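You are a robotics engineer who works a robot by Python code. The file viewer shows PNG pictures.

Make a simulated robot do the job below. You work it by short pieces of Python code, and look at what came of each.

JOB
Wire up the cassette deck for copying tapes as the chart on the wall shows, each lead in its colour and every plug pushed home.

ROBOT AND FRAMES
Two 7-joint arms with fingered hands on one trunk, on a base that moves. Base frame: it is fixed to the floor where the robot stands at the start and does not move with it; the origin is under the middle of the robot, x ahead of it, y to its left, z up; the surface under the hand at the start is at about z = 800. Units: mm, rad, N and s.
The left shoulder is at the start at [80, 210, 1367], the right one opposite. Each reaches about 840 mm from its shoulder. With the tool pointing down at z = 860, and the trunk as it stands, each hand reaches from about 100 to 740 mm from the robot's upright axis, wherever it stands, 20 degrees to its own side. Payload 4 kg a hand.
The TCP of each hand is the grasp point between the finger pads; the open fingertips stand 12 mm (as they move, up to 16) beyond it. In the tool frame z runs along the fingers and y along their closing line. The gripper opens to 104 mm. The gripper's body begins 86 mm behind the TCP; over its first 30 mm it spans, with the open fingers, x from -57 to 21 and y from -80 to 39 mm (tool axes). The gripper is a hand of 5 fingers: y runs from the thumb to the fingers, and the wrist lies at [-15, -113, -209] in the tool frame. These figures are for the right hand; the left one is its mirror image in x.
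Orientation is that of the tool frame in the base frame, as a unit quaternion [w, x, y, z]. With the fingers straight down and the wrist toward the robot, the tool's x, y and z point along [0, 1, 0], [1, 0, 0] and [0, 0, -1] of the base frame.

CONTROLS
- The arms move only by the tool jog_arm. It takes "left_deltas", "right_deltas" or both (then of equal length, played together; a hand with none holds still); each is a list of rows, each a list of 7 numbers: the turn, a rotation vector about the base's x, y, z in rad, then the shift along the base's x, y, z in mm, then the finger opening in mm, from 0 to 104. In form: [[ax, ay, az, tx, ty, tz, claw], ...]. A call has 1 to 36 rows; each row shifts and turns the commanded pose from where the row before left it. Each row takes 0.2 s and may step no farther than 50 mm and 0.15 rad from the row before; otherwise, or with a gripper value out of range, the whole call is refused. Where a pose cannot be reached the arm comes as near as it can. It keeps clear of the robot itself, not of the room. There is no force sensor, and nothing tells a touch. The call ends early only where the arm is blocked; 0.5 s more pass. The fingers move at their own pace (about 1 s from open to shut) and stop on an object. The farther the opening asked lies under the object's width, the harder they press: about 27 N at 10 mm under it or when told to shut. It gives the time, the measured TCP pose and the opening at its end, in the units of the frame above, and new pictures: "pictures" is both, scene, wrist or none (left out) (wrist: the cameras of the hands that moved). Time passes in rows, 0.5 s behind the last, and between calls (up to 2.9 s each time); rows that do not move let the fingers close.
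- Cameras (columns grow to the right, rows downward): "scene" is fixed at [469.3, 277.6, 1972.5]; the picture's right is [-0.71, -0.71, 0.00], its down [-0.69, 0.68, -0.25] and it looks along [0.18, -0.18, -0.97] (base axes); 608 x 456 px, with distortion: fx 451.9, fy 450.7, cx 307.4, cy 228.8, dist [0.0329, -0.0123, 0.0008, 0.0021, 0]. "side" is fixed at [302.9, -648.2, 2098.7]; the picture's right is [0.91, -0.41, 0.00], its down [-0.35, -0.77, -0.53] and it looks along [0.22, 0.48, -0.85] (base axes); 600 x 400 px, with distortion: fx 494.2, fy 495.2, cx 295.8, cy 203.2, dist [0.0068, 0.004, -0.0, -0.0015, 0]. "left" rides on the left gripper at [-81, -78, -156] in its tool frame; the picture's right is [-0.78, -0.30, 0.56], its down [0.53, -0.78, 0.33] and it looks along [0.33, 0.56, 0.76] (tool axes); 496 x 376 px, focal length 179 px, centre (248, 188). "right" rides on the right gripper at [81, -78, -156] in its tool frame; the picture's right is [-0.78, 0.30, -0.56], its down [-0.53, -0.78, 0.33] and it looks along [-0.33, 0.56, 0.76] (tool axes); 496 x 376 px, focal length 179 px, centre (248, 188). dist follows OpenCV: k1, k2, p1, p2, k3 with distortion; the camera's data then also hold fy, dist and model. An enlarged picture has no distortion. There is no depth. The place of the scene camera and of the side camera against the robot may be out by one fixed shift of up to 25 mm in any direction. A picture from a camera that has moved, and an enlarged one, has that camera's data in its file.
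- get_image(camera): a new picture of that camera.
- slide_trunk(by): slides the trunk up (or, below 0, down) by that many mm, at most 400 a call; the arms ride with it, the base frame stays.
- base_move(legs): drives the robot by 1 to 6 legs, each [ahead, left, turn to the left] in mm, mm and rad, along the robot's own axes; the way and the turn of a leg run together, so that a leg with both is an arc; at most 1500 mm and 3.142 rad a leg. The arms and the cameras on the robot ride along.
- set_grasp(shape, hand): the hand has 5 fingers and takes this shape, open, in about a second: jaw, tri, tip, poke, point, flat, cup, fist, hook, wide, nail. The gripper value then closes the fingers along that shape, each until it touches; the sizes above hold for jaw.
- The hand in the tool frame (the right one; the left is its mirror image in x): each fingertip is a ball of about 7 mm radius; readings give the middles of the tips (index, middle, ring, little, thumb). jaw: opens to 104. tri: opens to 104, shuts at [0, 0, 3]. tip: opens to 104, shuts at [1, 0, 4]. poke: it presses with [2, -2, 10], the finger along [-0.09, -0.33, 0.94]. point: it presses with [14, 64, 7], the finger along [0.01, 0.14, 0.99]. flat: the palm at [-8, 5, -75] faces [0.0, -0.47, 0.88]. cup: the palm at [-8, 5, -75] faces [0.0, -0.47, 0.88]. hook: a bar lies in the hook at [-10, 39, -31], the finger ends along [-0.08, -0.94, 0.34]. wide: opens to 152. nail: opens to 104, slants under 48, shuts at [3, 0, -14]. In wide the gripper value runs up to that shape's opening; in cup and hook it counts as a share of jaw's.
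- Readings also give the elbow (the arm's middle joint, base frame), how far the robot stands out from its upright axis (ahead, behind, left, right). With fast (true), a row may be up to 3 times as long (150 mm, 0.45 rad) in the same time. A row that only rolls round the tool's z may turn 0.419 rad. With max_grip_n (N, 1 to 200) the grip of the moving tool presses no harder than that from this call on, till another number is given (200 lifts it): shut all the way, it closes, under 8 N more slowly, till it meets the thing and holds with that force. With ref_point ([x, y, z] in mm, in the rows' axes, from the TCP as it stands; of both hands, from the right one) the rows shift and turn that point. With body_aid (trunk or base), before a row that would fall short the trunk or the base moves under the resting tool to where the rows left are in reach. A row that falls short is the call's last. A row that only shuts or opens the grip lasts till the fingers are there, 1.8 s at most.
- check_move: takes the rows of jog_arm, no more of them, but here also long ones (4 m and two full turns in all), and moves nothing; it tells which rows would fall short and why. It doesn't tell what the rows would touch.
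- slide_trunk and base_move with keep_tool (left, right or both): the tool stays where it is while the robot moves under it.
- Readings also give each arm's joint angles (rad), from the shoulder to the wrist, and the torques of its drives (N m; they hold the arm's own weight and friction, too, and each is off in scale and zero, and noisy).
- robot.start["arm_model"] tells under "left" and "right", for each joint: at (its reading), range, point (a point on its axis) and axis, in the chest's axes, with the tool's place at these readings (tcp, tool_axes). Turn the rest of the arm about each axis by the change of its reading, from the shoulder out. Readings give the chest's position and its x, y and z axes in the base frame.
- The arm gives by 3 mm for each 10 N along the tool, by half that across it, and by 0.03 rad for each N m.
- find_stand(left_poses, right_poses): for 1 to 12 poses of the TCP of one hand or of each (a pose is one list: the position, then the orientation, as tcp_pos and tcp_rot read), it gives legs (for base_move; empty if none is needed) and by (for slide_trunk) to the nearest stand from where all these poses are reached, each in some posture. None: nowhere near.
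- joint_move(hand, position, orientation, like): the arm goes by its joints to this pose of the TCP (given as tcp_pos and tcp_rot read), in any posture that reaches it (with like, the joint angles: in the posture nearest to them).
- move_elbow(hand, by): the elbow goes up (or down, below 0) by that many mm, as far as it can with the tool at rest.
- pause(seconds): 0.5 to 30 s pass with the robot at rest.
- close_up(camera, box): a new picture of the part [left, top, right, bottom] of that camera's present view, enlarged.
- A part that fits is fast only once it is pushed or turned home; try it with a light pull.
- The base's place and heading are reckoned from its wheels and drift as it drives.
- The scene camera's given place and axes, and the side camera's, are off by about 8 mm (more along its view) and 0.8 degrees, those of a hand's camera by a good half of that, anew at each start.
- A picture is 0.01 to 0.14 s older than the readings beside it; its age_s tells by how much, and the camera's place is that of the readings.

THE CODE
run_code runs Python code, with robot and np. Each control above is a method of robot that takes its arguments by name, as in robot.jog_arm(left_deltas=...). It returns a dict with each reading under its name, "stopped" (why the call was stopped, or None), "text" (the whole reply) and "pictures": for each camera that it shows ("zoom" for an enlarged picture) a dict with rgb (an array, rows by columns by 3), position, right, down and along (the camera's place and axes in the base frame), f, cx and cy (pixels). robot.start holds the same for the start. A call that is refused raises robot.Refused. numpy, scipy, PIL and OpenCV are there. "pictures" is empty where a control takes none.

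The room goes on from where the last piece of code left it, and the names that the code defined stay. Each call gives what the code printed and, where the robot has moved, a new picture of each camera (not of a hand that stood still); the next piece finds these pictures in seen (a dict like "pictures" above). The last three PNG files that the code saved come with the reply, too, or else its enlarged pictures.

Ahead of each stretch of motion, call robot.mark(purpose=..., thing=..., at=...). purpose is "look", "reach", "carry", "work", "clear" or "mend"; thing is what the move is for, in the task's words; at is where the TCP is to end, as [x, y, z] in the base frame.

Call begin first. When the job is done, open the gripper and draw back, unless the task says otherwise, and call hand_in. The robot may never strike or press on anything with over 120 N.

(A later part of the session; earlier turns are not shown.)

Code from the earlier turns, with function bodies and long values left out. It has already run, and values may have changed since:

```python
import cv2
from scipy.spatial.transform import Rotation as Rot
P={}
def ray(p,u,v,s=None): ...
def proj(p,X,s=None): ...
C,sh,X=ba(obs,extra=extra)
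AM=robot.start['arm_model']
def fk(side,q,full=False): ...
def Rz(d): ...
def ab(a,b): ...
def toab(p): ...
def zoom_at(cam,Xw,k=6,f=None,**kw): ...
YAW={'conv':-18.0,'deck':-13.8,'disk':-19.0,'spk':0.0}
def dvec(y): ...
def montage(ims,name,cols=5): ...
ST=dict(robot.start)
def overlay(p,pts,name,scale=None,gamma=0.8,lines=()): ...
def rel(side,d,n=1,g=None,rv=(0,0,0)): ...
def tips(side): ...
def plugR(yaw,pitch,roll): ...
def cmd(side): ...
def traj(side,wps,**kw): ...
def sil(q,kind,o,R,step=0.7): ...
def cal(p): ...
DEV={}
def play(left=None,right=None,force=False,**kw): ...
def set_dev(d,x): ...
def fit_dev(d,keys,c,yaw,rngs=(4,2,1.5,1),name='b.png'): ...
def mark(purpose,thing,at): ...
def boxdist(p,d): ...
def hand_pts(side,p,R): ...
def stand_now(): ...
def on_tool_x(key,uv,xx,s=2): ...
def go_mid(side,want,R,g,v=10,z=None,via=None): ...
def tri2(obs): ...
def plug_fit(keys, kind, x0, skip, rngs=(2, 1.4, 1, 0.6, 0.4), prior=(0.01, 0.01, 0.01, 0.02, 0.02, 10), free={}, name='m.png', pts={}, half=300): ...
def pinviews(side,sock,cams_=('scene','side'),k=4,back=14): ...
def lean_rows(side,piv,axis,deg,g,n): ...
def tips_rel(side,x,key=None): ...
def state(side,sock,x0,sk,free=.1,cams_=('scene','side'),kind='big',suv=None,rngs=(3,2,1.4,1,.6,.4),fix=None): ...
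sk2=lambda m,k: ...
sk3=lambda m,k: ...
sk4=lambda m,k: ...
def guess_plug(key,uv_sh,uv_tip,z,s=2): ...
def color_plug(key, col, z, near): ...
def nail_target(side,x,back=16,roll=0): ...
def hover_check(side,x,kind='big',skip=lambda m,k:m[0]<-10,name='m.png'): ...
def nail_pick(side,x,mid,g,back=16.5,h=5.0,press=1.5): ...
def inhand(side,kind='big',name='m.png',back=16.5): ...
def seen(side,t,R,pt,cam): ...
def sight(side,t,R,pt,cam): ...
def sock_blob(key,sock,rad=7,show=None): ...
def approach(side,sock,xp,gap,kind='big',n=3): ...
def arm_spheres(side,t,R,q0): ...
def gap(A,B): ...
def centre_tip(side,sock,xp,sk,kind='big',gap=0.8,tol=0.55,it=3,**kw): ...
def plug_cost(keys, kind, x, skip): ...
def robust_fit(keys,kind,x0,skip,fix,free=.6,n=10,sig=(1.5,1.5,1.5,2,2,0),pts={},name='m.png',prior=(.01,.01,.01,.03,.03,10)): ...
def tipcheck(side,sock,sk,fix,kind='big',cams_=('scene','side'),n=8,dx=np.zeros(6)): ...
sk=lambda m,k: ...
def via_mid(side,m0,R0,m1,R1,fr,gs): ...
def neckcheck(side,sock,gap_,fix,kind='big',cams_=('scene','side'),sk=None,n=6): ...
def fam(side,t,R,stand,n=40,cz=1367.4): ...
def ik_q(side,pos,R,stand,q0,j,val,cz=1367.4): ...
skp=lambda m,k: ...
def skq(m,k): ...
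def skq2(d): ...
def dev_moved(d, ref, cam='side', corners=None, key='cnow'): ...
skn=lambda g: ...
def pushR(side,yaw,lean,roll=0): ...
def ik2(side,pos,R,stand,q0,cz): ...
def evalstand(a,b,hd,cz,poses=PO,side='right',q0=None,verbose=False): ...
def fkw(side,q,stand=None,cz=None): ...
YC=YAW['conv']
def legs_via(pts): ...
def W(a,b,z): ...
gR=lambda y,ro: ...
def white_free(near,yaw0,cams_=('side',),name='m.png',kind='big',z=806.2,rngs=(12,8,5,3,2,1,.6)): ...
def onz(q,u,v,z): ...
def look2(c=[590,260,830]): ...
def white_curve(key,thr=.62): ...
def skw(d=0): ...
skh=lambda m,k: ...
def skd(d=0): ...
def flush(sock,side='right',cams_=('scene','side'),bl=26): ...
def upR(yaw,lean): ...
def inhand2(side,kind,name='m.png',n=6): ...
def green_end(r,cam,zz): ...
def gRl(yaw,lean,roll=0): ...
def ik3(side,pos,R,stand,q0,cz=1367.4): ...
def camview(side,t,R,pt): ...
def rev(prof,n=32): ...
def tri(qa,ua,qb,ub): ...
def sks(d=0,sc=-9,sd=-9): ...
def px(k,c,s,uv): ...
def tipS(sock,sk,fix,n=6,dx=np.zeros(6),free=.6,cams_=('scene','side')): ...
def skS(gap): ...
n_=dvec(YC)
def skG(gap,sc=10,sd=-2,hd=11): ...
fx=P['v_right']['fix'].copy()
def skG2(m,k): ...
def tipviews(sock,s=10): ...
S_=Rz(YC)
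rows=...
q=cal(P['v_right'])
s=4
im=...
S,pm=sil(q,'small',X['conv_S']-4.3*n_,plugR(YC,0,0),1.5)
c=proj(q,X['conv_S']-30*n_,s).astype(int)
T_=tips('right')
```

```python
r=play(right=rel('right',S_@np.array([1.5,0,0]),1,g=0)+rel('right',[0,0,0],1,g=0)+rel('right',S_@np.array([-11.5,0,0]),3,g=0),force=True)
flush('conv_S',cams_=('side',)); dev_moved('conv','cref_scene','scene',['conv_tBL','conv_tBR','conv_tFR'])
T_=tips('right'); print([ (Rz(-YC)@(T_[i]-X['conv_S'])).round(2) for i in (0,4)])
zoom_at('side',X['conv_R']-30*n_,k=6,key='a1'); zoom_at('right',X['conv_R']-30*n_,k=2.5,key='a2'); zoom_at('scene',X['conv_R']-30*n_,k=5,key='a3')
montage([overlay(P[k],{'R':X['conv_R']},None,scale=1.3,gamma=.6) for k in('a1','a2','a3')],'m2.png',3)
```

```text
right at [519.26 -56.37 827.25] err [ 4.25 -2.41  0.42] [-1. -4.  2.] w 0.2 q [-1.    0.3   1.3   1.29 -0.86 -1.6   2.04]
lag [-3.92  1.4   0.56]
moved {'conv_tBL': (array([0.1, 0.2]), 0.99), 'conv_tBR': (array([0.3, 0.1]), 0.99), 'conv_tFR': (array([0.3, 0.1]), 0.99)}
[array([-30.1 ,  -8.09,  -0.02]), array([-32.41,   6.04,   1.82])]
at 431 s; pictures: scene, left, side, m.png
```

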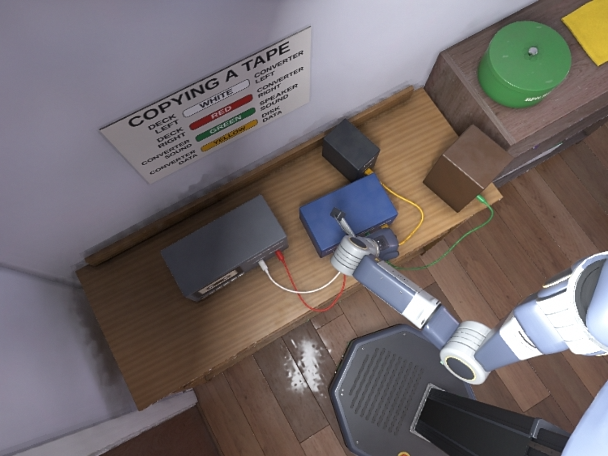

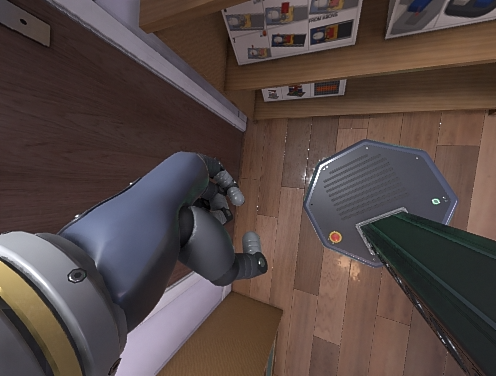

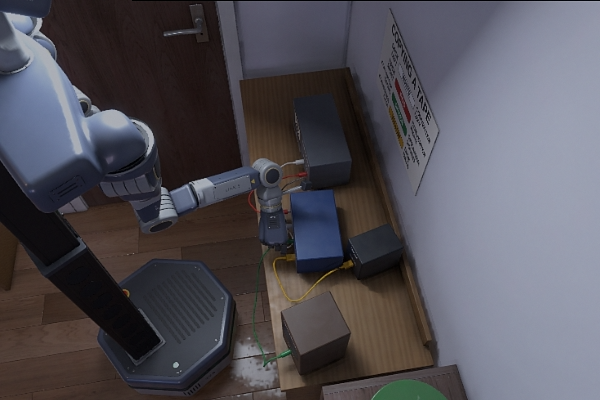

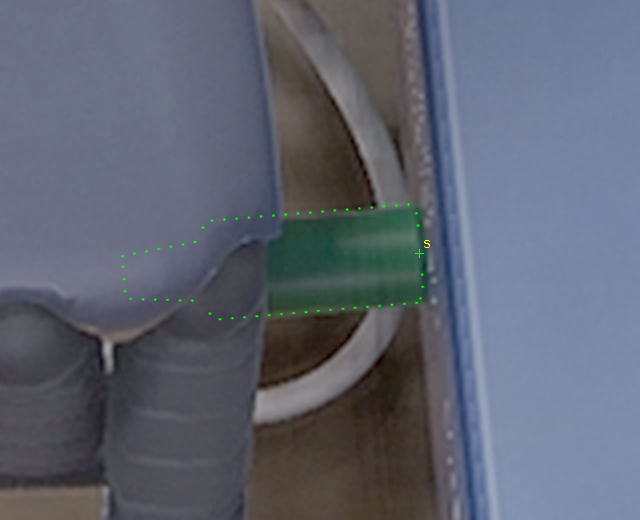

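View /workdir/runs/start0/m2.png

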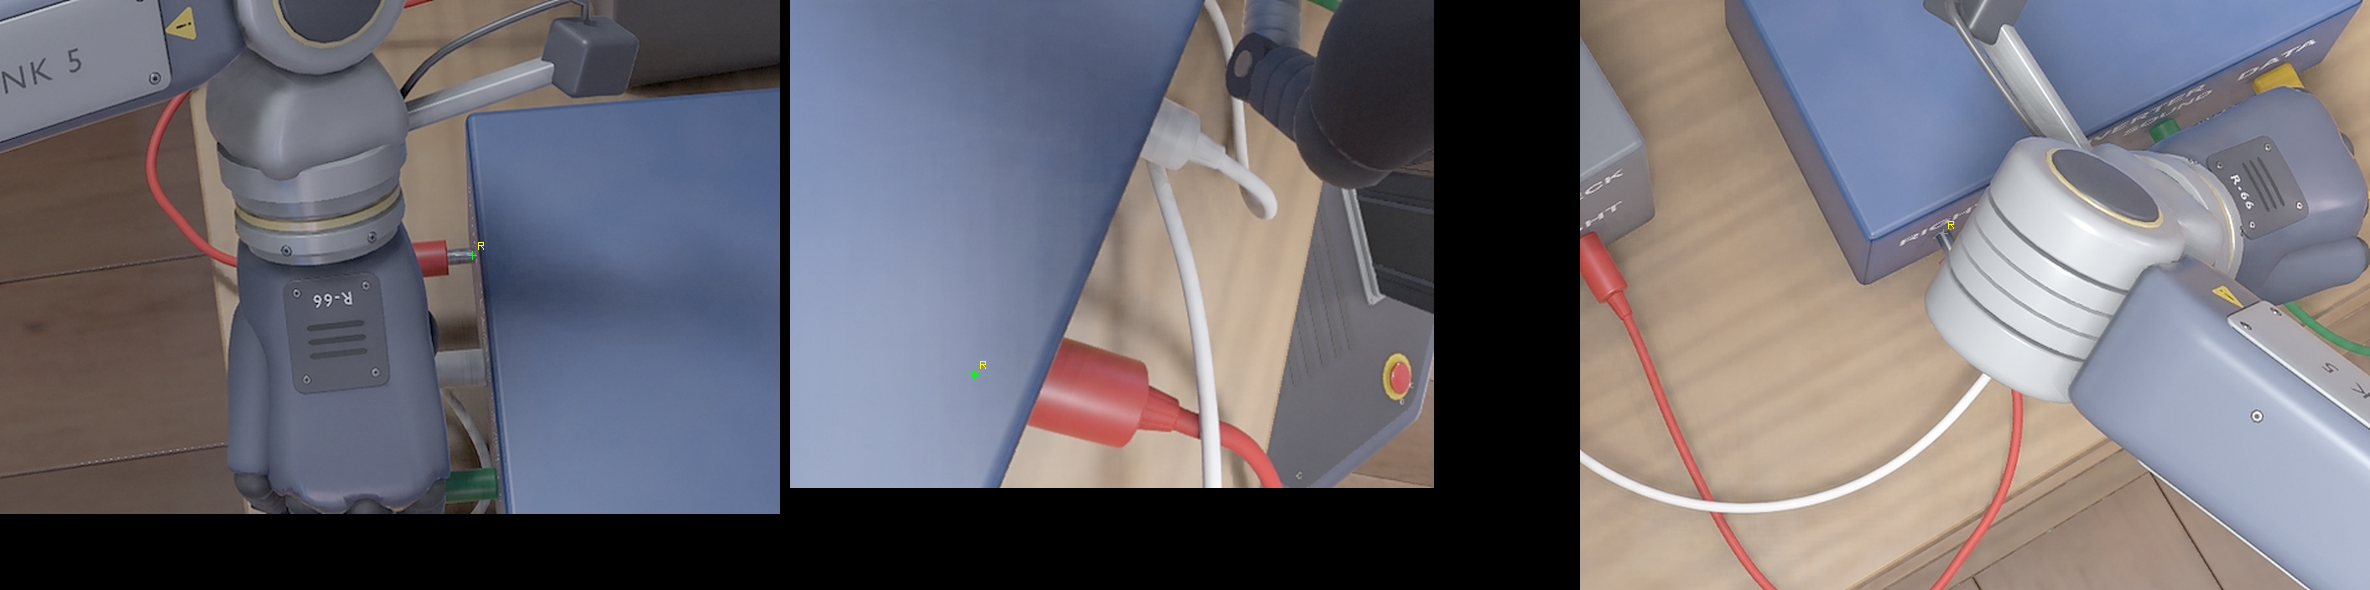

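```python
t0,R0=cmd('right')
loc=Rz(-YC)@(t0-X['conv_S']); print(loc)
def Lc(sock,a,l,u): return X[sock]+S_@np.array([a,l,u],float)
# tips' middle lies about (+1.2,0,+14) from the TCP
hov=Lc('conv_R',-35,-1.5,20)
rows=rel('right',S_@np.array([2.5,0,0]),1,g=18)+rel('right',[0,0,0],1,g=18)
p1=t0+S_@np.array([2.5,0,0])
wps=[(p1+np.array([0,0,30.]),R0,18),(Lc('conv_S',-38,25,26),R0,19),(Lc('conv_R',-35,-22,27),R0,21),(hov,R0,22)]
rows+=traj('right',wps,start=(p1,R0),v=22)
print(len(rows)); print(robot.check_move(right_deltas=rows)['text'][:400])
for p,_,_ in wps: print([round(min(boxdist(q,d)-r_ for q,r_ in hand_pts('right',p,R0)),1) for d in('conv','deck')])
```

```text
[-37.32  -1.84 -13.86]
10
every row is in reach
right fingertips at the last pose, as now bent (base frame): [[562.0, 31.0, 875.0], [550.0, 41.0, 920.0], [535.0, 49.0, 925.0], [523.0, 53.0, 929.0], [565.0, 46.0, 877.0]]
[np.float64(23.8), np.float64(135.7)]
[np.float64(30.8), np.float64(122.9)]
[np.float64(27.7), np.float64(93.6)]
[np.float64(25.3), np.float64(80.4)]
at 431 s; pictures: scene, side
```

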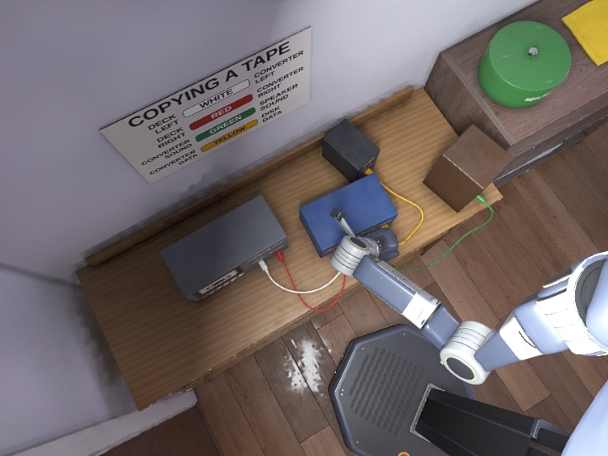

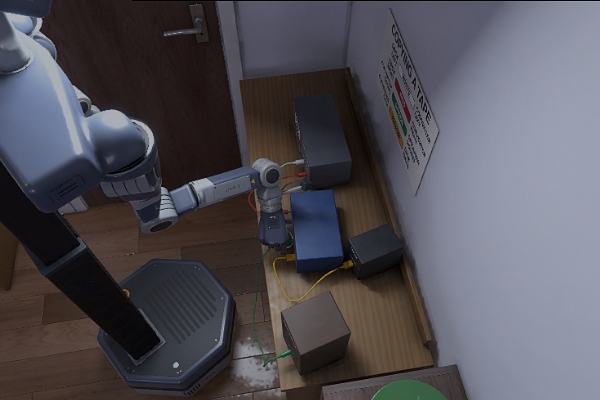

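```python
mark('reach','red plug in converter RIGHT',hov)
r=play(right=rows)
zoom_at('side',X['conv_R']-30*n_,k=6,key='a1'); zoom_at('right',X['conv_R']-35*n_,k=2.5,key='a2'); zoom_at('scene',X['conv_R']-30*n_,k=5,key='a3')
T_=tips('right'); print([ (Rz(-YC)@(T_[i]-X['conv_R'])).round(2) for i in (0,4)])
pts={'R':X['conv_R'],'i':Lc('conv_R',-33,-19,0),'t':Lc('conv_R',-33,19,0),'i2':Lc('conv_R',-45,-10,0),'t2':Lc('conv_R',-45,10,0),'b':Lc('conv_R',-36,0,0)}
montage([overlay(P[k],pts,None,scale=1.5,gamma=.6) for k in('a1','a2','a3')],'m2.png',2)
```

```text
right at [551.55  39.91 861.2 ] err [0.48 0.27 0.38] [-1. -2.  1.] w 20.4 q [-0.89  0.56  1.16  1.12 -1.06 -1.68  2.13]
[array([-32.17, -20.6 ,  32.92]), array([-32.83,  15.05,  35.08])]
at 434 s; pictures: scene, right, side, m2.png
```

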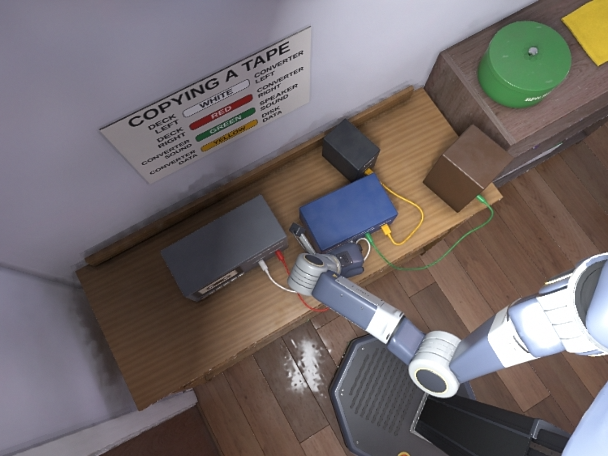

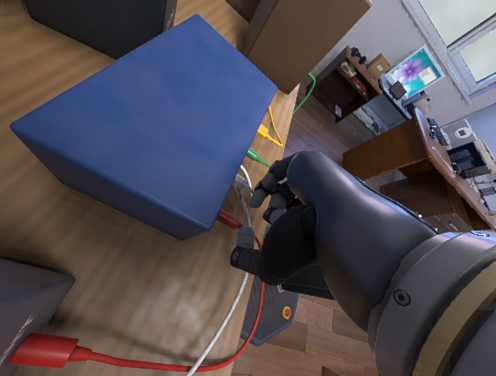

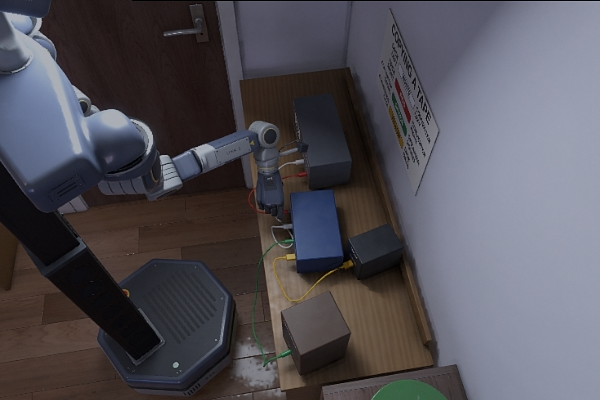

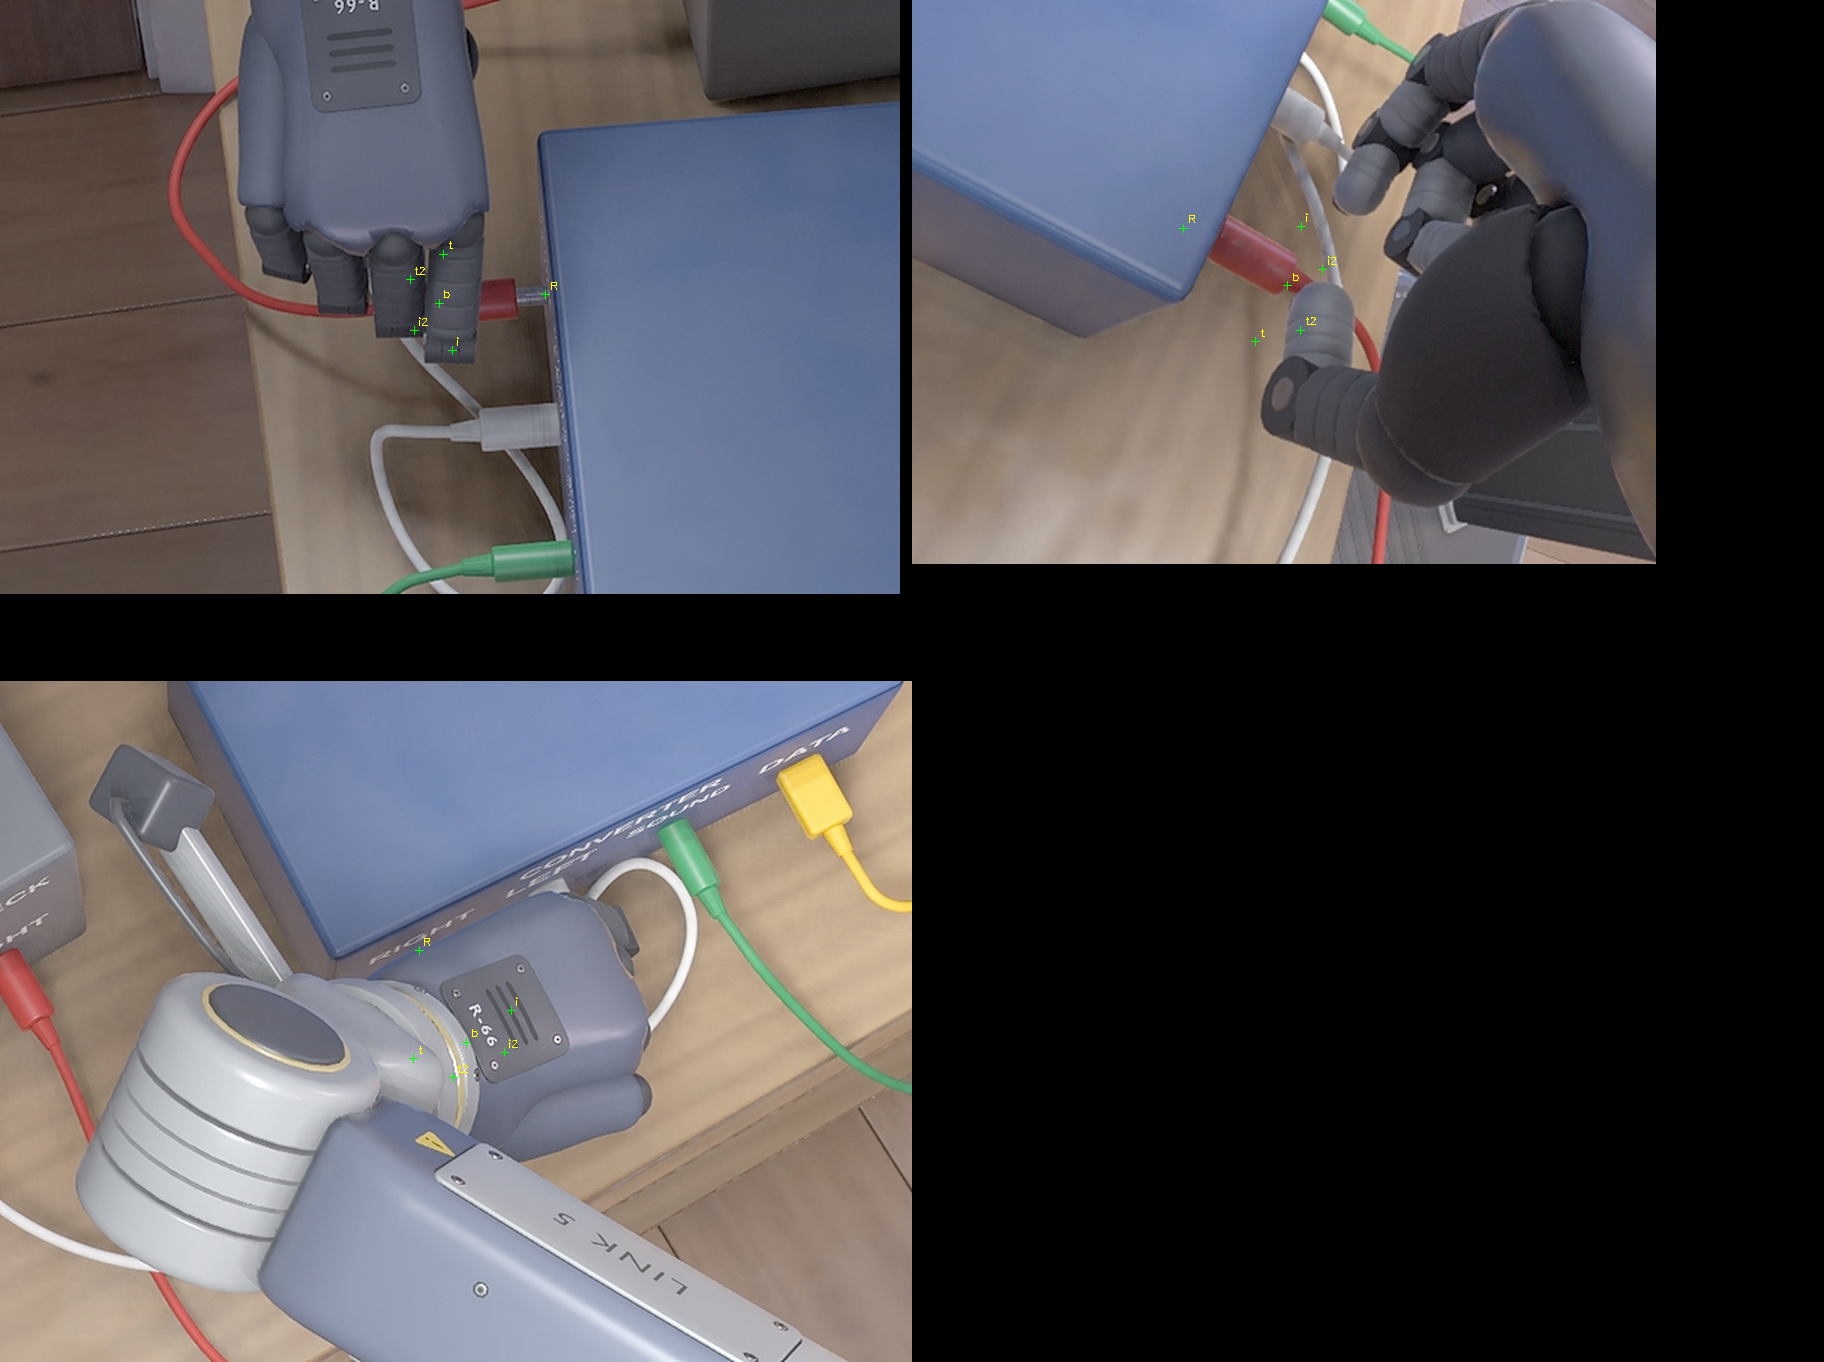

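```python
qs=cal(P['a1']); qh=cal(P['a2'])
poly=np.array([(378,150),(393,185),(402,207),(410,230),(417,255),(423,280),(428,330)],float)
pp=np.concatenate([np.linspace(poly[i],poly[i+1],30) for i in range(len(poly)-1)])
for uv in [(408,343),(422,360),(440,378),(458,395),(475,410)]:
    a,d=ray(qs,*uv,1.5); zs=np.linspace(800,870,281); pts_=np.array([a+d*(z-a[2])/d[2] for z in zs]); pr=proj(qh,pts_,1.5)
    dist=np.linalg.norm(pr[:,None]-pp[None],axis=2).min(1); j=dist.argmin(); print(uv,(Rz(-YC)@(pts_[j]-X['conv_R'])).round(1),dist[j].round(1))
xr=neckcheck('right','conv_R',10,fx,kind='big',cams_=('side',),sk=lambda m,k:(m[0]>-4 or m[0]<-30) if k=='v_right' else (m[0]>8 or m[0]<-10))
```

```text
(408, 343) [-47.3 -14.1  -1.1] 0.2
(422, 360) [-43.1 -20.6  -2.1] 0.4
(440, 378) [-37.6 -27.3  -3.3] 0.3
(458, 395) [-32.1 -33.7  -4.6] 0.2
(475, 410) [-26.9 -39.2  -5.8] 0.4
edge strength [19.51 17.86]
v_right fix [0.6  4.32 0.25]
  v_right 101 med|e| 0.01;  v_side 81 med|e| 0.02;
fit [575.47  33.62 839.12 -18.67   1.59  -0.  ]
tip vs socket (along,left,up) [-9.97  0.69 -1.7 ] yaw err 0.2 pitch 1.6 roll -0.0
index [-22.11 -16.93  35.5 ] thumb [-22.6   18.72  37.68] mid [-22.35   0.9   36.59]
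lag [-0.76  0.53  0.33] w 20.4
at 434 s; pictures: m.png
```

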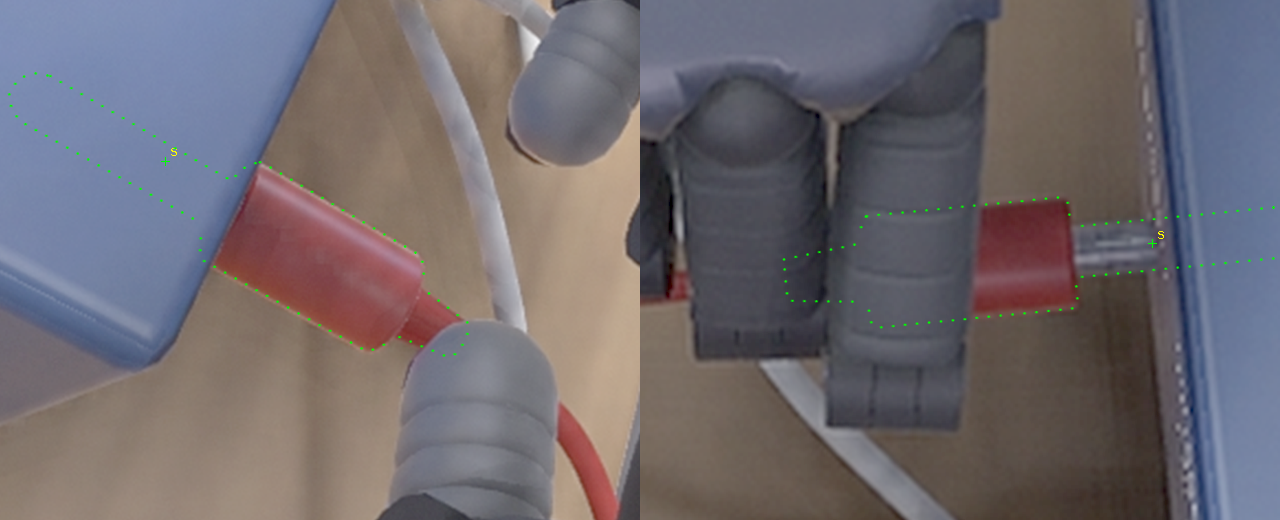

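```python
d=[(3,0,-14),(1,0,-12),(-1,0,-6.5),(-7,0,-1.2),(-7.3,0,0)]; gs=[20,20,18,17,17]
mark('reach','neck of the red plug',cmd('right')[0]+S_@np.sum(d,0))
rows=sum([rel('right',S_@np.array(a,float),1,g=g) for a,g in zip(d,gs)],[])
r=play(right=rows)
fxr=S_@np.array([-0.8,2.6,0.25])
xr=neckcheck('right','conv_R',10,fxr,kind='big',cams_=('side','scene'),sk=lambda m,k:(m[0]>-4 or m[0]<-30) if k=='v_right' else ((m[0]>8 or m[0]<-10) if k=='v_side' else (m[0]>6 or m[0]<-6)))
T_=tips('right'); print([ (Rz(-YC)@(T_[i]-X['conv_R'])).round(2) for i in (0,4)])
```

```text
right at [541.67  42.88 827.3 ] err [ 1.15 -0.48  0.07] [-1. -1.  0.] w 17.1 q [-0.89  0.53  1.16  1.03 -1.03 -1.61  2.21]
edge strength [18.37 17.19 17.64]
v_right fix [0.11 2.79 0.56]
  v_right 100 med|e| 0.05;  v_side 82 med|e| 0.02;  v_scene 56 med|e| 0.04;
fit [575.39  32.73 840.47 -18.86   0.99   0.  ]
tip vs socket (along,left,up) [-9.75 -0.18 -0.35] yaw err -0.0 pitch 1.0 roll 0.0
index [-34.13 -16.14   1.55] thumb [-34.63  17.23   3.07] mid [-34.38   0.55   2.31]
lag [-1.49  0.96  0.15] w 17.1
[array([-43.11, -18.98,   0.05]), array([-43.63,  14.38,   1.57])]
at 435 s; pictures: scene, right, side, m.png
```

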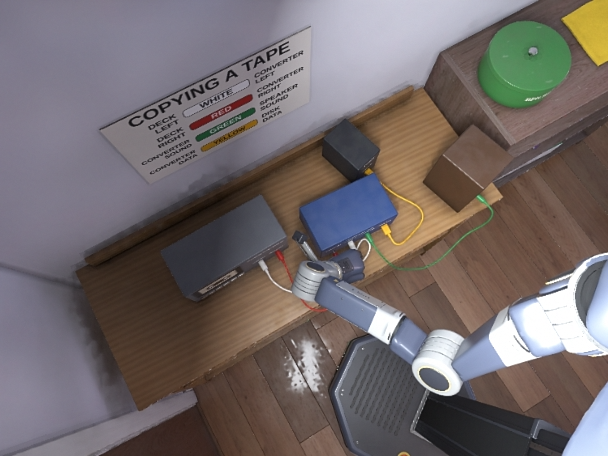

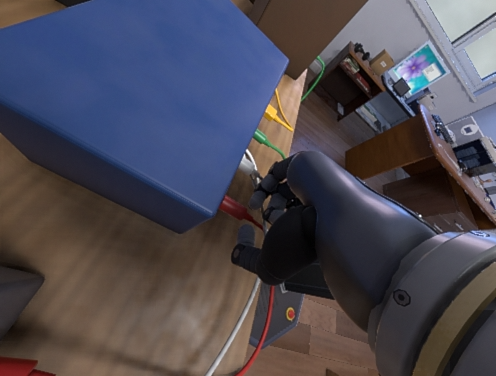

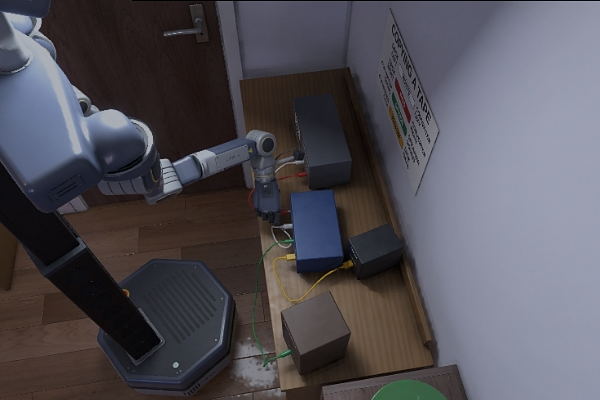

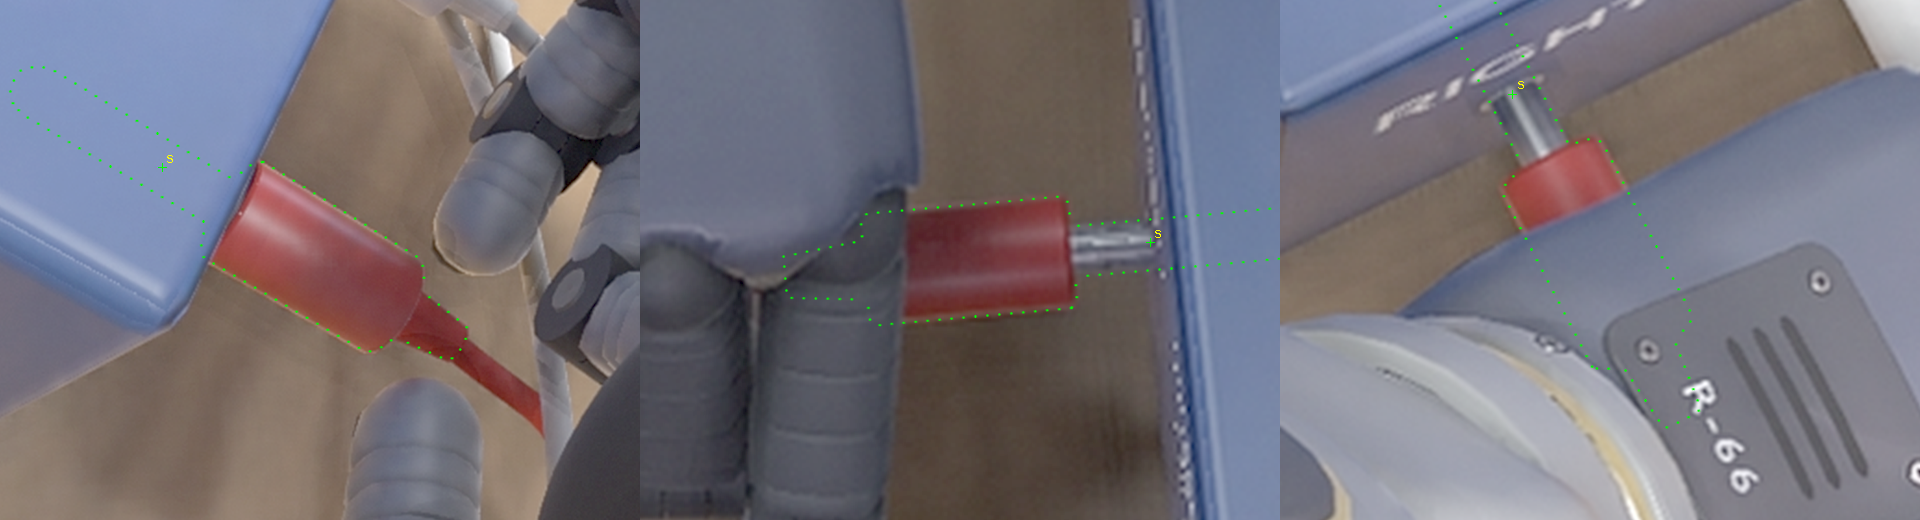

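```python
mark('work','red plug home in converter RIGHT',cmd('right')[0]+19*n_)
r=play(right=rel('right',S_@np.array([0,-0.4,-1.4]),1,g=0)+rel('right',[0,0,0],2,g=0),force=True,max_grip_n=14)
r=play(right=rel('right',S_@np.array([11,0,0]),5,g=0),force=True)
flush('conv_R',cams_=('side','scene')); dev_moved('conv','cref_scene','scene',['conv_tBL','conv_tBR','conv_tFR'])
T_=tips('right'); print([ (Rz(-YC)@(T_[i]-X['conv_R'])).round(2) for i in (0,4)])
```

```text
right at [541.34  42.58 824.94] err [ 0.6  -0.26 -0.92] [1. 2. 0.] w 3.0 q [-0.88  0.53  1.16  1.03 -1.03 -1.61  2.21]
right at [548.51  41.63 825.78] err [-2.84  2.4   0.2 ] [ 1.  1. -2.] w 0.4 q [-0.84  0.55  1.15  1.   -1.05 -1.59  2.21]
lag [ 1.61 -0.98  0.48]
moved {'conv_tBL': (array([ 6. , -1.5]), 0.94), 'conv_tBR': (array([0.3, 0.1]), 0.96), 'conv_tFR': (array([0.6, 1.6]), 0.99)}
[array([-33.07,  -5.84,  -2.66]), array([-37.14,   8.9 ,  -0.57])]
at 438 s; pictures: scene, right, side, m.png
```

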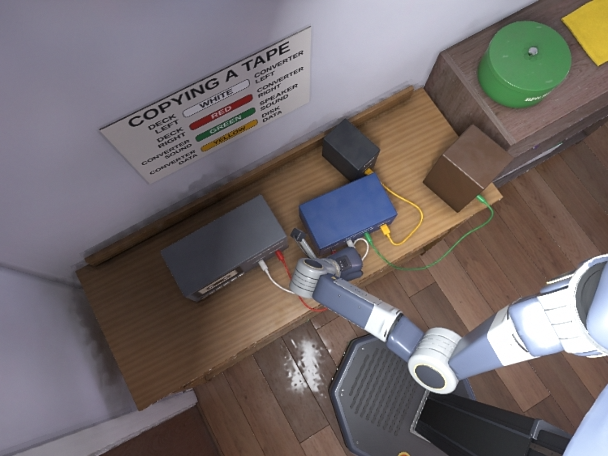

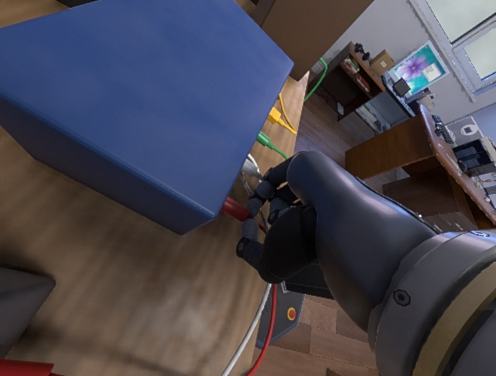

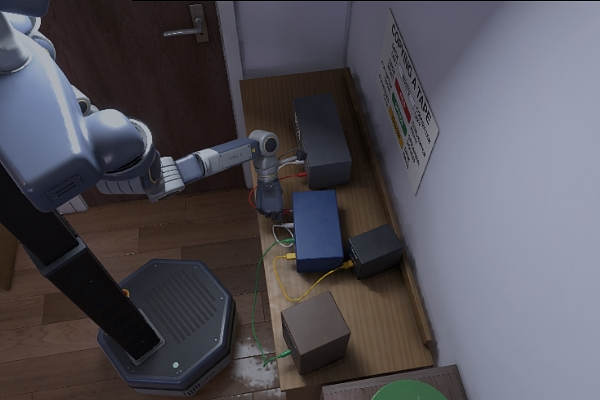

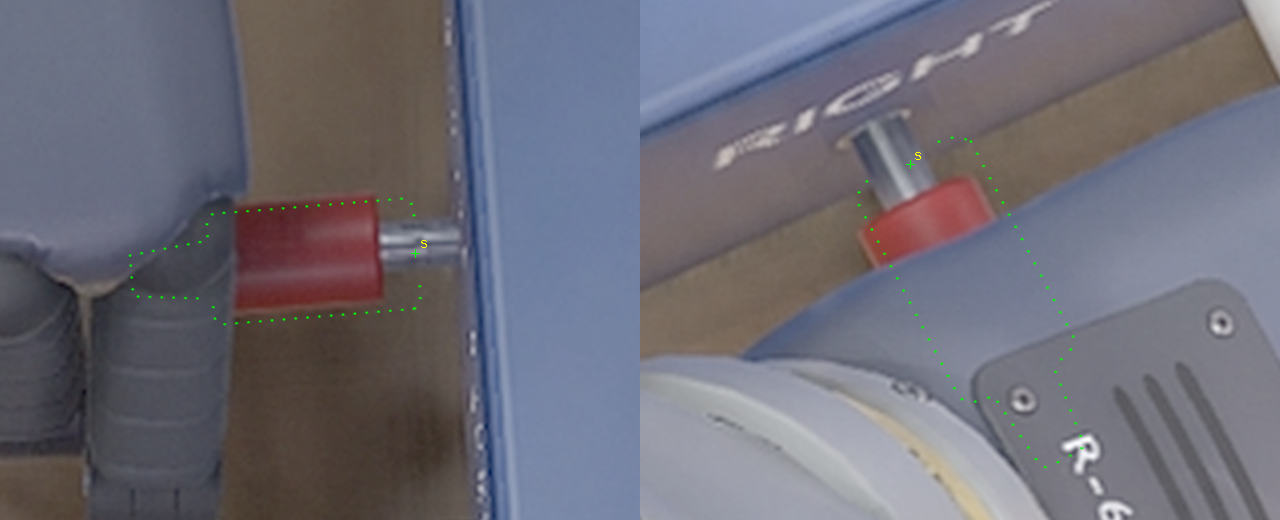

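```python
print(DEV['conv']['loc'].keys()); print(AM['left']['range'],AM['right']['range']); print(stand_now(),toab(stand_now()[:2]+[0]))
print(np.array(AM['left']['point']).round(0))
```

```text
dict_keys(['conv_tFL', 'conv_tFR', 'conv_tBR', 'conv_tBL', 'conv_bFL', 'conv_bFR', 'conv_R', 'conv_L', 'conv_D', 'conv_S'])
[[-1.8675, 1.8675], [-1.15192, 2.16421], [-2.56563, 2.56563], [0.03491, 2.56563], [-2.86234, 2.86234], [-2.00713, 2.00713], [-3.00197, 3.00197]] [[-1.8675, 1.8675], [-1.15192, 2.16421], [-2.56563, 2.56563], [0.03491, 2.56563], [-2.86234, 2.86234], [-2.00713, 2.00713], [-3.00197, 3.00197]]
[np.float64(86.99823318301792), np.float64(124.11749514857995), np.float64(17.411615922863405)] [ 53.15 141.95]
[[  77.  210.   70.]
 [  77.  210.    0.]
 [ 111.  208.  -83.]
 [ 171.  204. -285.]
 [ 200.  201. -192.]
 [ 298.  194.  -13.]
 [ 340.  194.  -69.]]
at 438 s; pictures: none, as the robot has not moved
```

```python
zoom_at('scene',DEV['conv']['c'],k=3,key='c1'); zoom_at('side',DEV['conv']['c'],k=3,key='c2')
c0=DEV['conv']['c']+S_@np.array([3.2,0,0])
xc=fit_dev('conv',['c1','c2'],c0,YC-1.5,rngs=(2,1.5,1),name='m.png'); print(xc, Rz(-YC)@(np.r_[xc[:2],0]-np.r_[DEV['conv']['c'][:2],0]))
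print({k:toab(X[k]).round() for k in X if '_t' in k})
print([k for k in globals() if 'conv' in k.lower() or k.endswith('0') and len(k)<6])
```

```text
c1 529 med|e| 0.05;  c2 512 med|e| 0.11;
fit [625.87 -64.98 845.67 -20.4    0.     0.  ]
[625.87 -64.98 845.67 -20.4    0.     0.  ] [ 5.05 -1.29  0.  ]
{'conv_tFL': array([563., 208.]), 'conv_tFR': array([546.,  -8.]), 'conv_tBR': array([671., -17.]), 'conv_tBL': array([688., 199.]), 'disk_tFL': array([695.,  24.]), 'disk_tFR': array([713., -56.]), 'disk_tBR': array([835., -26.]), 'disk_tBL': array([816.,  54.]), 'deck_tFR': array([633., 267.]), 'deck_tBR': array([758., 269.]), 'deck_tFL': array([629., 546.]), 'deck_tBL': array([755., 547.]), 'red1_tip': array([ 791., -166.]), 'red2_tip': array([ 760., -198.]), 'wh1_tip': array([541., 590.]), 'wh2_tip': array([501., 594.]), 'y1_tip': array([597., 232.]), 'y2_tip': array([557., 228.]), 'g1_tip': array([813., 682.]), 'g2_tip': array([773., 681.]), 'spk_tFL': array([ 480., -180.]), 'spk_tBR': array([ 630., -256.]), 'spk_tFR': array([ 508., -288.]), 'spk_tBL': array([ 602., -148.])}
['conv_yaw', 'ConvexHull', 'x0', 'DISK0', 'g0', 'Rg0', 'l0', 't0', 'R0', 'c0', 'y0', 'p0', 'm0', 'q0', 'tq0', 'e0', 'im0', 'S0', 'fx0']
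at 438 s; pictures: m.png
```

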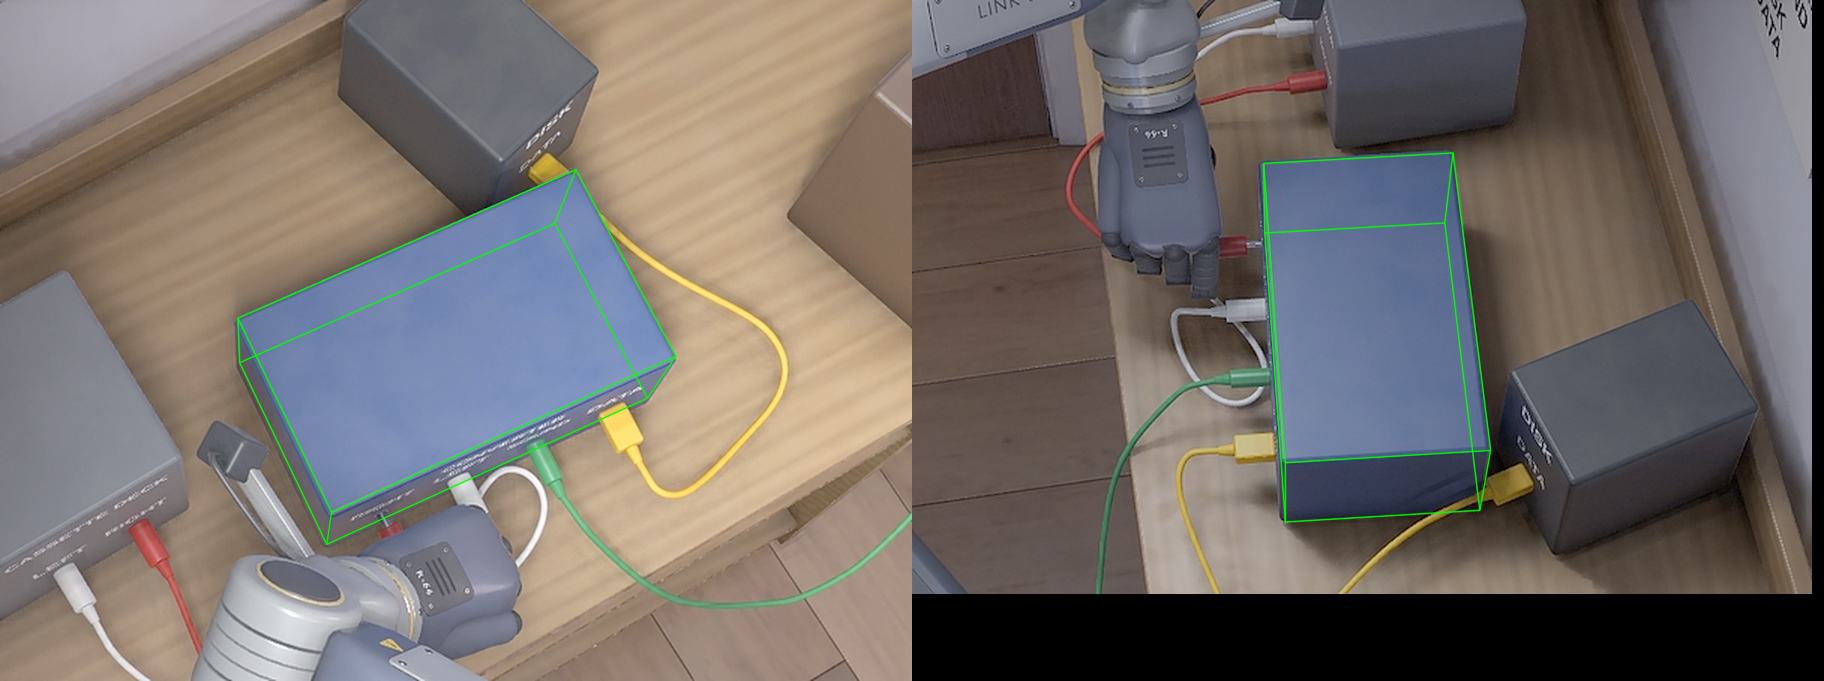

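```python
cold=DEV['conv']['c'].copy(); YCold=YC
set_dev('conv',np.r_[(cold+S_@np.array([3.0,-0.1,0]))[:2],0,YC-1.53]); YC=YAW['conv']; S_=Rz(YC); n_=dvec(YC); l_=S_@np.array([0,1.,0])
P['cref_scene']=P['cnow']
flush('conv_R',cams_=('side','scene'))
def armpts(side,q,stand,cz):
    Rb=Rz(stand[2]); o=np.array([stand[0],stand[1],cz])+Rb@[3.2,0,0]
    p,Rr,pts,ax=fk(side,np.array(q,float),True); Wp=[Rb@x+o for x in pts]; sh,el,wr=Wp[1],Wp[3],Wp[5]
    H=hand_pts(side,Rb@p+o,Rb@Rr)+[(wr,55),(wr+Rb@ax[5]*30,45),(wr-Rb@ax[5]*30,45)]+[(wr+(el-wr)*s,48) for s in(.15,.3,.45,.6,.8)]+[(el,62)]+[(el+(sh-el)*s,58) for s in(.25,.5,.75)]
    return H
def armgap(A,B): 
    a=np.array([h for h,_ in A]); ra=np.array([r for _,r in A]); b=np.array([h for h,_ in B]); rb=np.array([r for _,r in B])
    return (np.linalg.norm(a[:,None]-b[None],axis=2)-ra[:,None]-rb[None]).min()
def toolR(yaw,tilt,roll=0):
    # fingers down, wrist toward -yaw; tilt>0 swings the fingers forward
    R=np.array([[0,1,0],[1,0,0],[0,0,-1.]]).T
    return Rz(yaw)@Rot.from_euler('y',-tilt,degrees=True).as_matrix()@Rot.from_euler('x',roll,degrees=True).as_matrix()@R
tR,RR=cmd('right'); qR=np.array(ST['right_joint angles']); rgq=np.array(AM['left']['range'])
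mg=lambda q:np.minimum(q-rgq[:,0],rgq[:,1]-q).min()
res=[]
import time; t_=time.time()
for a in (90,130):
  for b in (170,230,290):
    for hd in (-20,-10,0,10):
      for cz in (1367,1300):
        s=[*ab(a,b),hd]; q,e,el=ik3('right',tR,RR,s,qR,cz)
        if e>3 or mg(q)<.1: continue
        HR=armpts('right',q,s,cz); best=None
        for yaw,tilt in ((-55,25),(-55,45),(-75,10),(-75,35),(-40,45)):
            tL=Lc('conv_R',100,-15,60); RL=toolR(yaw,tilt)
            ql,el_,ee=ik3('left',tL,RL,s,[-1,0,0,1,0,0,0],cz)
            if el_>3 or mg(ql)<.1: continue
            HL=armpts('left',ql,s,cz); g=armgap(HR,HL); dk=min(boxdist(h,'deck')-r_ for h,r_ in HL)
            if best is None or min(g,dk+20)>best[0]: best=(min(g,dk+20),g,dk,yaw,tilt,ql.round(2))
        if best: res.append((best[0],a,b,hd,cz,q.round(2),el.round(),best[1:]))
print(time.time()-t_)
for r_ in sorted(res,key=lambda r:-r[0])[:14]: print(r_)
```

```text
lag [ 1.64 -0.94  0.48]
43.4635853767395
(np.float64(-13.770080267715002), 130, 290, 0, 1367, array([-0.56,  0.08,  0.2 ,  1.33, -0.51, -1.77,  2.26]), array([  82., -204., 1067.]), (np.float64(-13.770080267715002), np.float64(55.13556236601231), -75, 10, array([-0.58,  0.85, -0.56,  0.47,  1.06, -0.61, -0.87])))
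(np.float64(-15.42160973072653), 90, 290, -10, 1367, array([-0.71,  0.34,  0.35,  1.05, -0.65, -1.67,  2.16]), array([ 138., -151., 1078.]), (np.float64(-15.42160973072653), np.float64(55.174944938210785), -75, 10, array([-0.41,  0.83, -0.45,  0.49,  0.98, -0.64, -0.9 ])))
(np.float64(-16.50105801570075), 130, 230, 10, 1367, array([-1.01,  0.1 ,  0.74,  1.33, -0.52, -1.81,  2.36]), array([  77., -190., 1067.]), (np.float64(-16.50105801570075), np.float64(55.02021583161576), -75, 10, array([-0.63,  0.95, -0.79,  0.33,  1.46, -0.63, -1.12])))
(np.float64(-17.37650922345931), 90, 230, 0, 1367, array([-0.76,  0.34,  0.49,  1.07, -0.66, -1.72,  2.26]), array([ 133., -146., 1078.]), (np.float64(-17.37650922345931), np.float64(55.16470202319253), -75, 10, array([-0.49,  0.93, -0.55,  0.32,  1.26, -0.67, -1.14])))
(np.float64(-20.286245570794947), 90, 290, 0, 1300, array([-0.87,  0.24,  0.71,  1.43, -0.72, -1.85,  1.99]), array([ 106., -159., 1005.]), (np.float64(-20.286245570794947), np.float64(55.10307032161647), -75, 10, array([-0.56,  1.01, -0.57,  0.43,  1.06, -0.72, -0.83])))
(np.float64(-20.35359478073468), 130, 290, -10, 1367, array([-0.73,  0.21,  0.26,  1.19, -0.56, -1.74,  2.23]), array([ 110., -176., 1070.]), (np.float64(-20.35359478073468), np.float64(55.17411505121862), -75, 10, array([-0.42,  0.66, -0.34,  0.77,  0.75, -0.71, -0.76])))
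(np.float64(-23.173629220198706), 130, 230, 0, 1367, array([-0.66,  0.21,  0.18,  1.19, -0.49, -1.82,  2.38]), array([ 112., -181., 1070.]), (np.float64(-23.173629220198706), np.float64(55.11071308378335), -75, 10, array([-0.43,  0.73, -0.48,  0.67,  0.96, -0.73, -0.93])))
(np.float64(-23.486955704870965), 130, 170, 10, 1367, array([-0.77,  0.24,  0.4 ,  1.17, -0.5 , -1.85,  2.47]), array([ 113., -167., 1072.]), (np.float64(-23.486955704870965), np.float64(55.17268637953697), -75, 10, array([-0.47,  0.85, -0.67,  0.5 ,  1.28, -0.74, -1.14])))
(np.float64(-27.18891428682143), 90, 290, -10, 1300, array([-0.72,  0.33,  0.34,  1.28, -0.67, -1.86,  2.04]), array([ 137., -152., 1011.]), (np.float64(-27.18891428682143), np.float64(55.20630079917652), -75, 10, array([-0.35,  0.82, -0.46,  0.76,  0.8 , -0.82, -0.67])))
(np.float64(-27.949087147582418), 90, 170, 0, 1367, array([-0.7 ,  0.47,  0.27,  0.87, -0.57, -1.75,  2.41]), array([ 168., -130., 1091.]), (np.float64(-27.949087147582418), np.float64(55.21551784553726), -75, 10, array([-0.37,  0.82, -0.34,  0.5 ,  1.04, -0.81, -1.18])))
(np.float64(-30.37099384375702), 90, 290, -20, 1367, array([-0.73,  0.47,  0.18,  0.86, -0.61, -1.64,  2.2 ]), array([ 167., -128., 1091.]), (np.float64(-30.37099384375702), np.float64(55.222379601148674), -75, 10, array([-0.38,  0.63,  0.04,  0.79,  0.6 , -0.8 , -0.9 ])))
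(np.float64(-30.773864164104992), 90, 230, -10, 1367, array([-0.7 ,  0.46,  0.2 ,  0.88, -0.57, -1.71,  2.32]), array([ 165., -132., 1090.]), (np.float64(-30.773864164104992), np.float64(55.22020278108717), -75, 10, array([-0.36,  0.7 , -0.14,  0.68,  0.78, -0.81, -1.02])))
(np.float64(-33.70707737384609), 130, 290, -20, 1367, array([-0.87,  0.35,  0.29,  1.03, -0.62, -1.69,  2.21]), array([ 131., -141., 1079.]), (np.float64(-33.70707737384609), np.float64(55.221973018440934), -75, 10, array([-0.48,  0.49,  0.12,  0.99,  0.52, -0.84, -0.83])))
(np.float64(-37.55157188664114), 130, 230, -10, 1367, array([-0.7 ,  0.34,  0.05,  1.03, -0.46, -1.79,  2.39]), array([ 142., -157., 1078.]), (np.float64(-37.55157188664114), np.float64(55.222284185905224), -75, 10, array([-0.45,  0.54, -0.01,  0.92,  0.65, -0.88, -0.95])))
at 438 s; pictures: m.png
```

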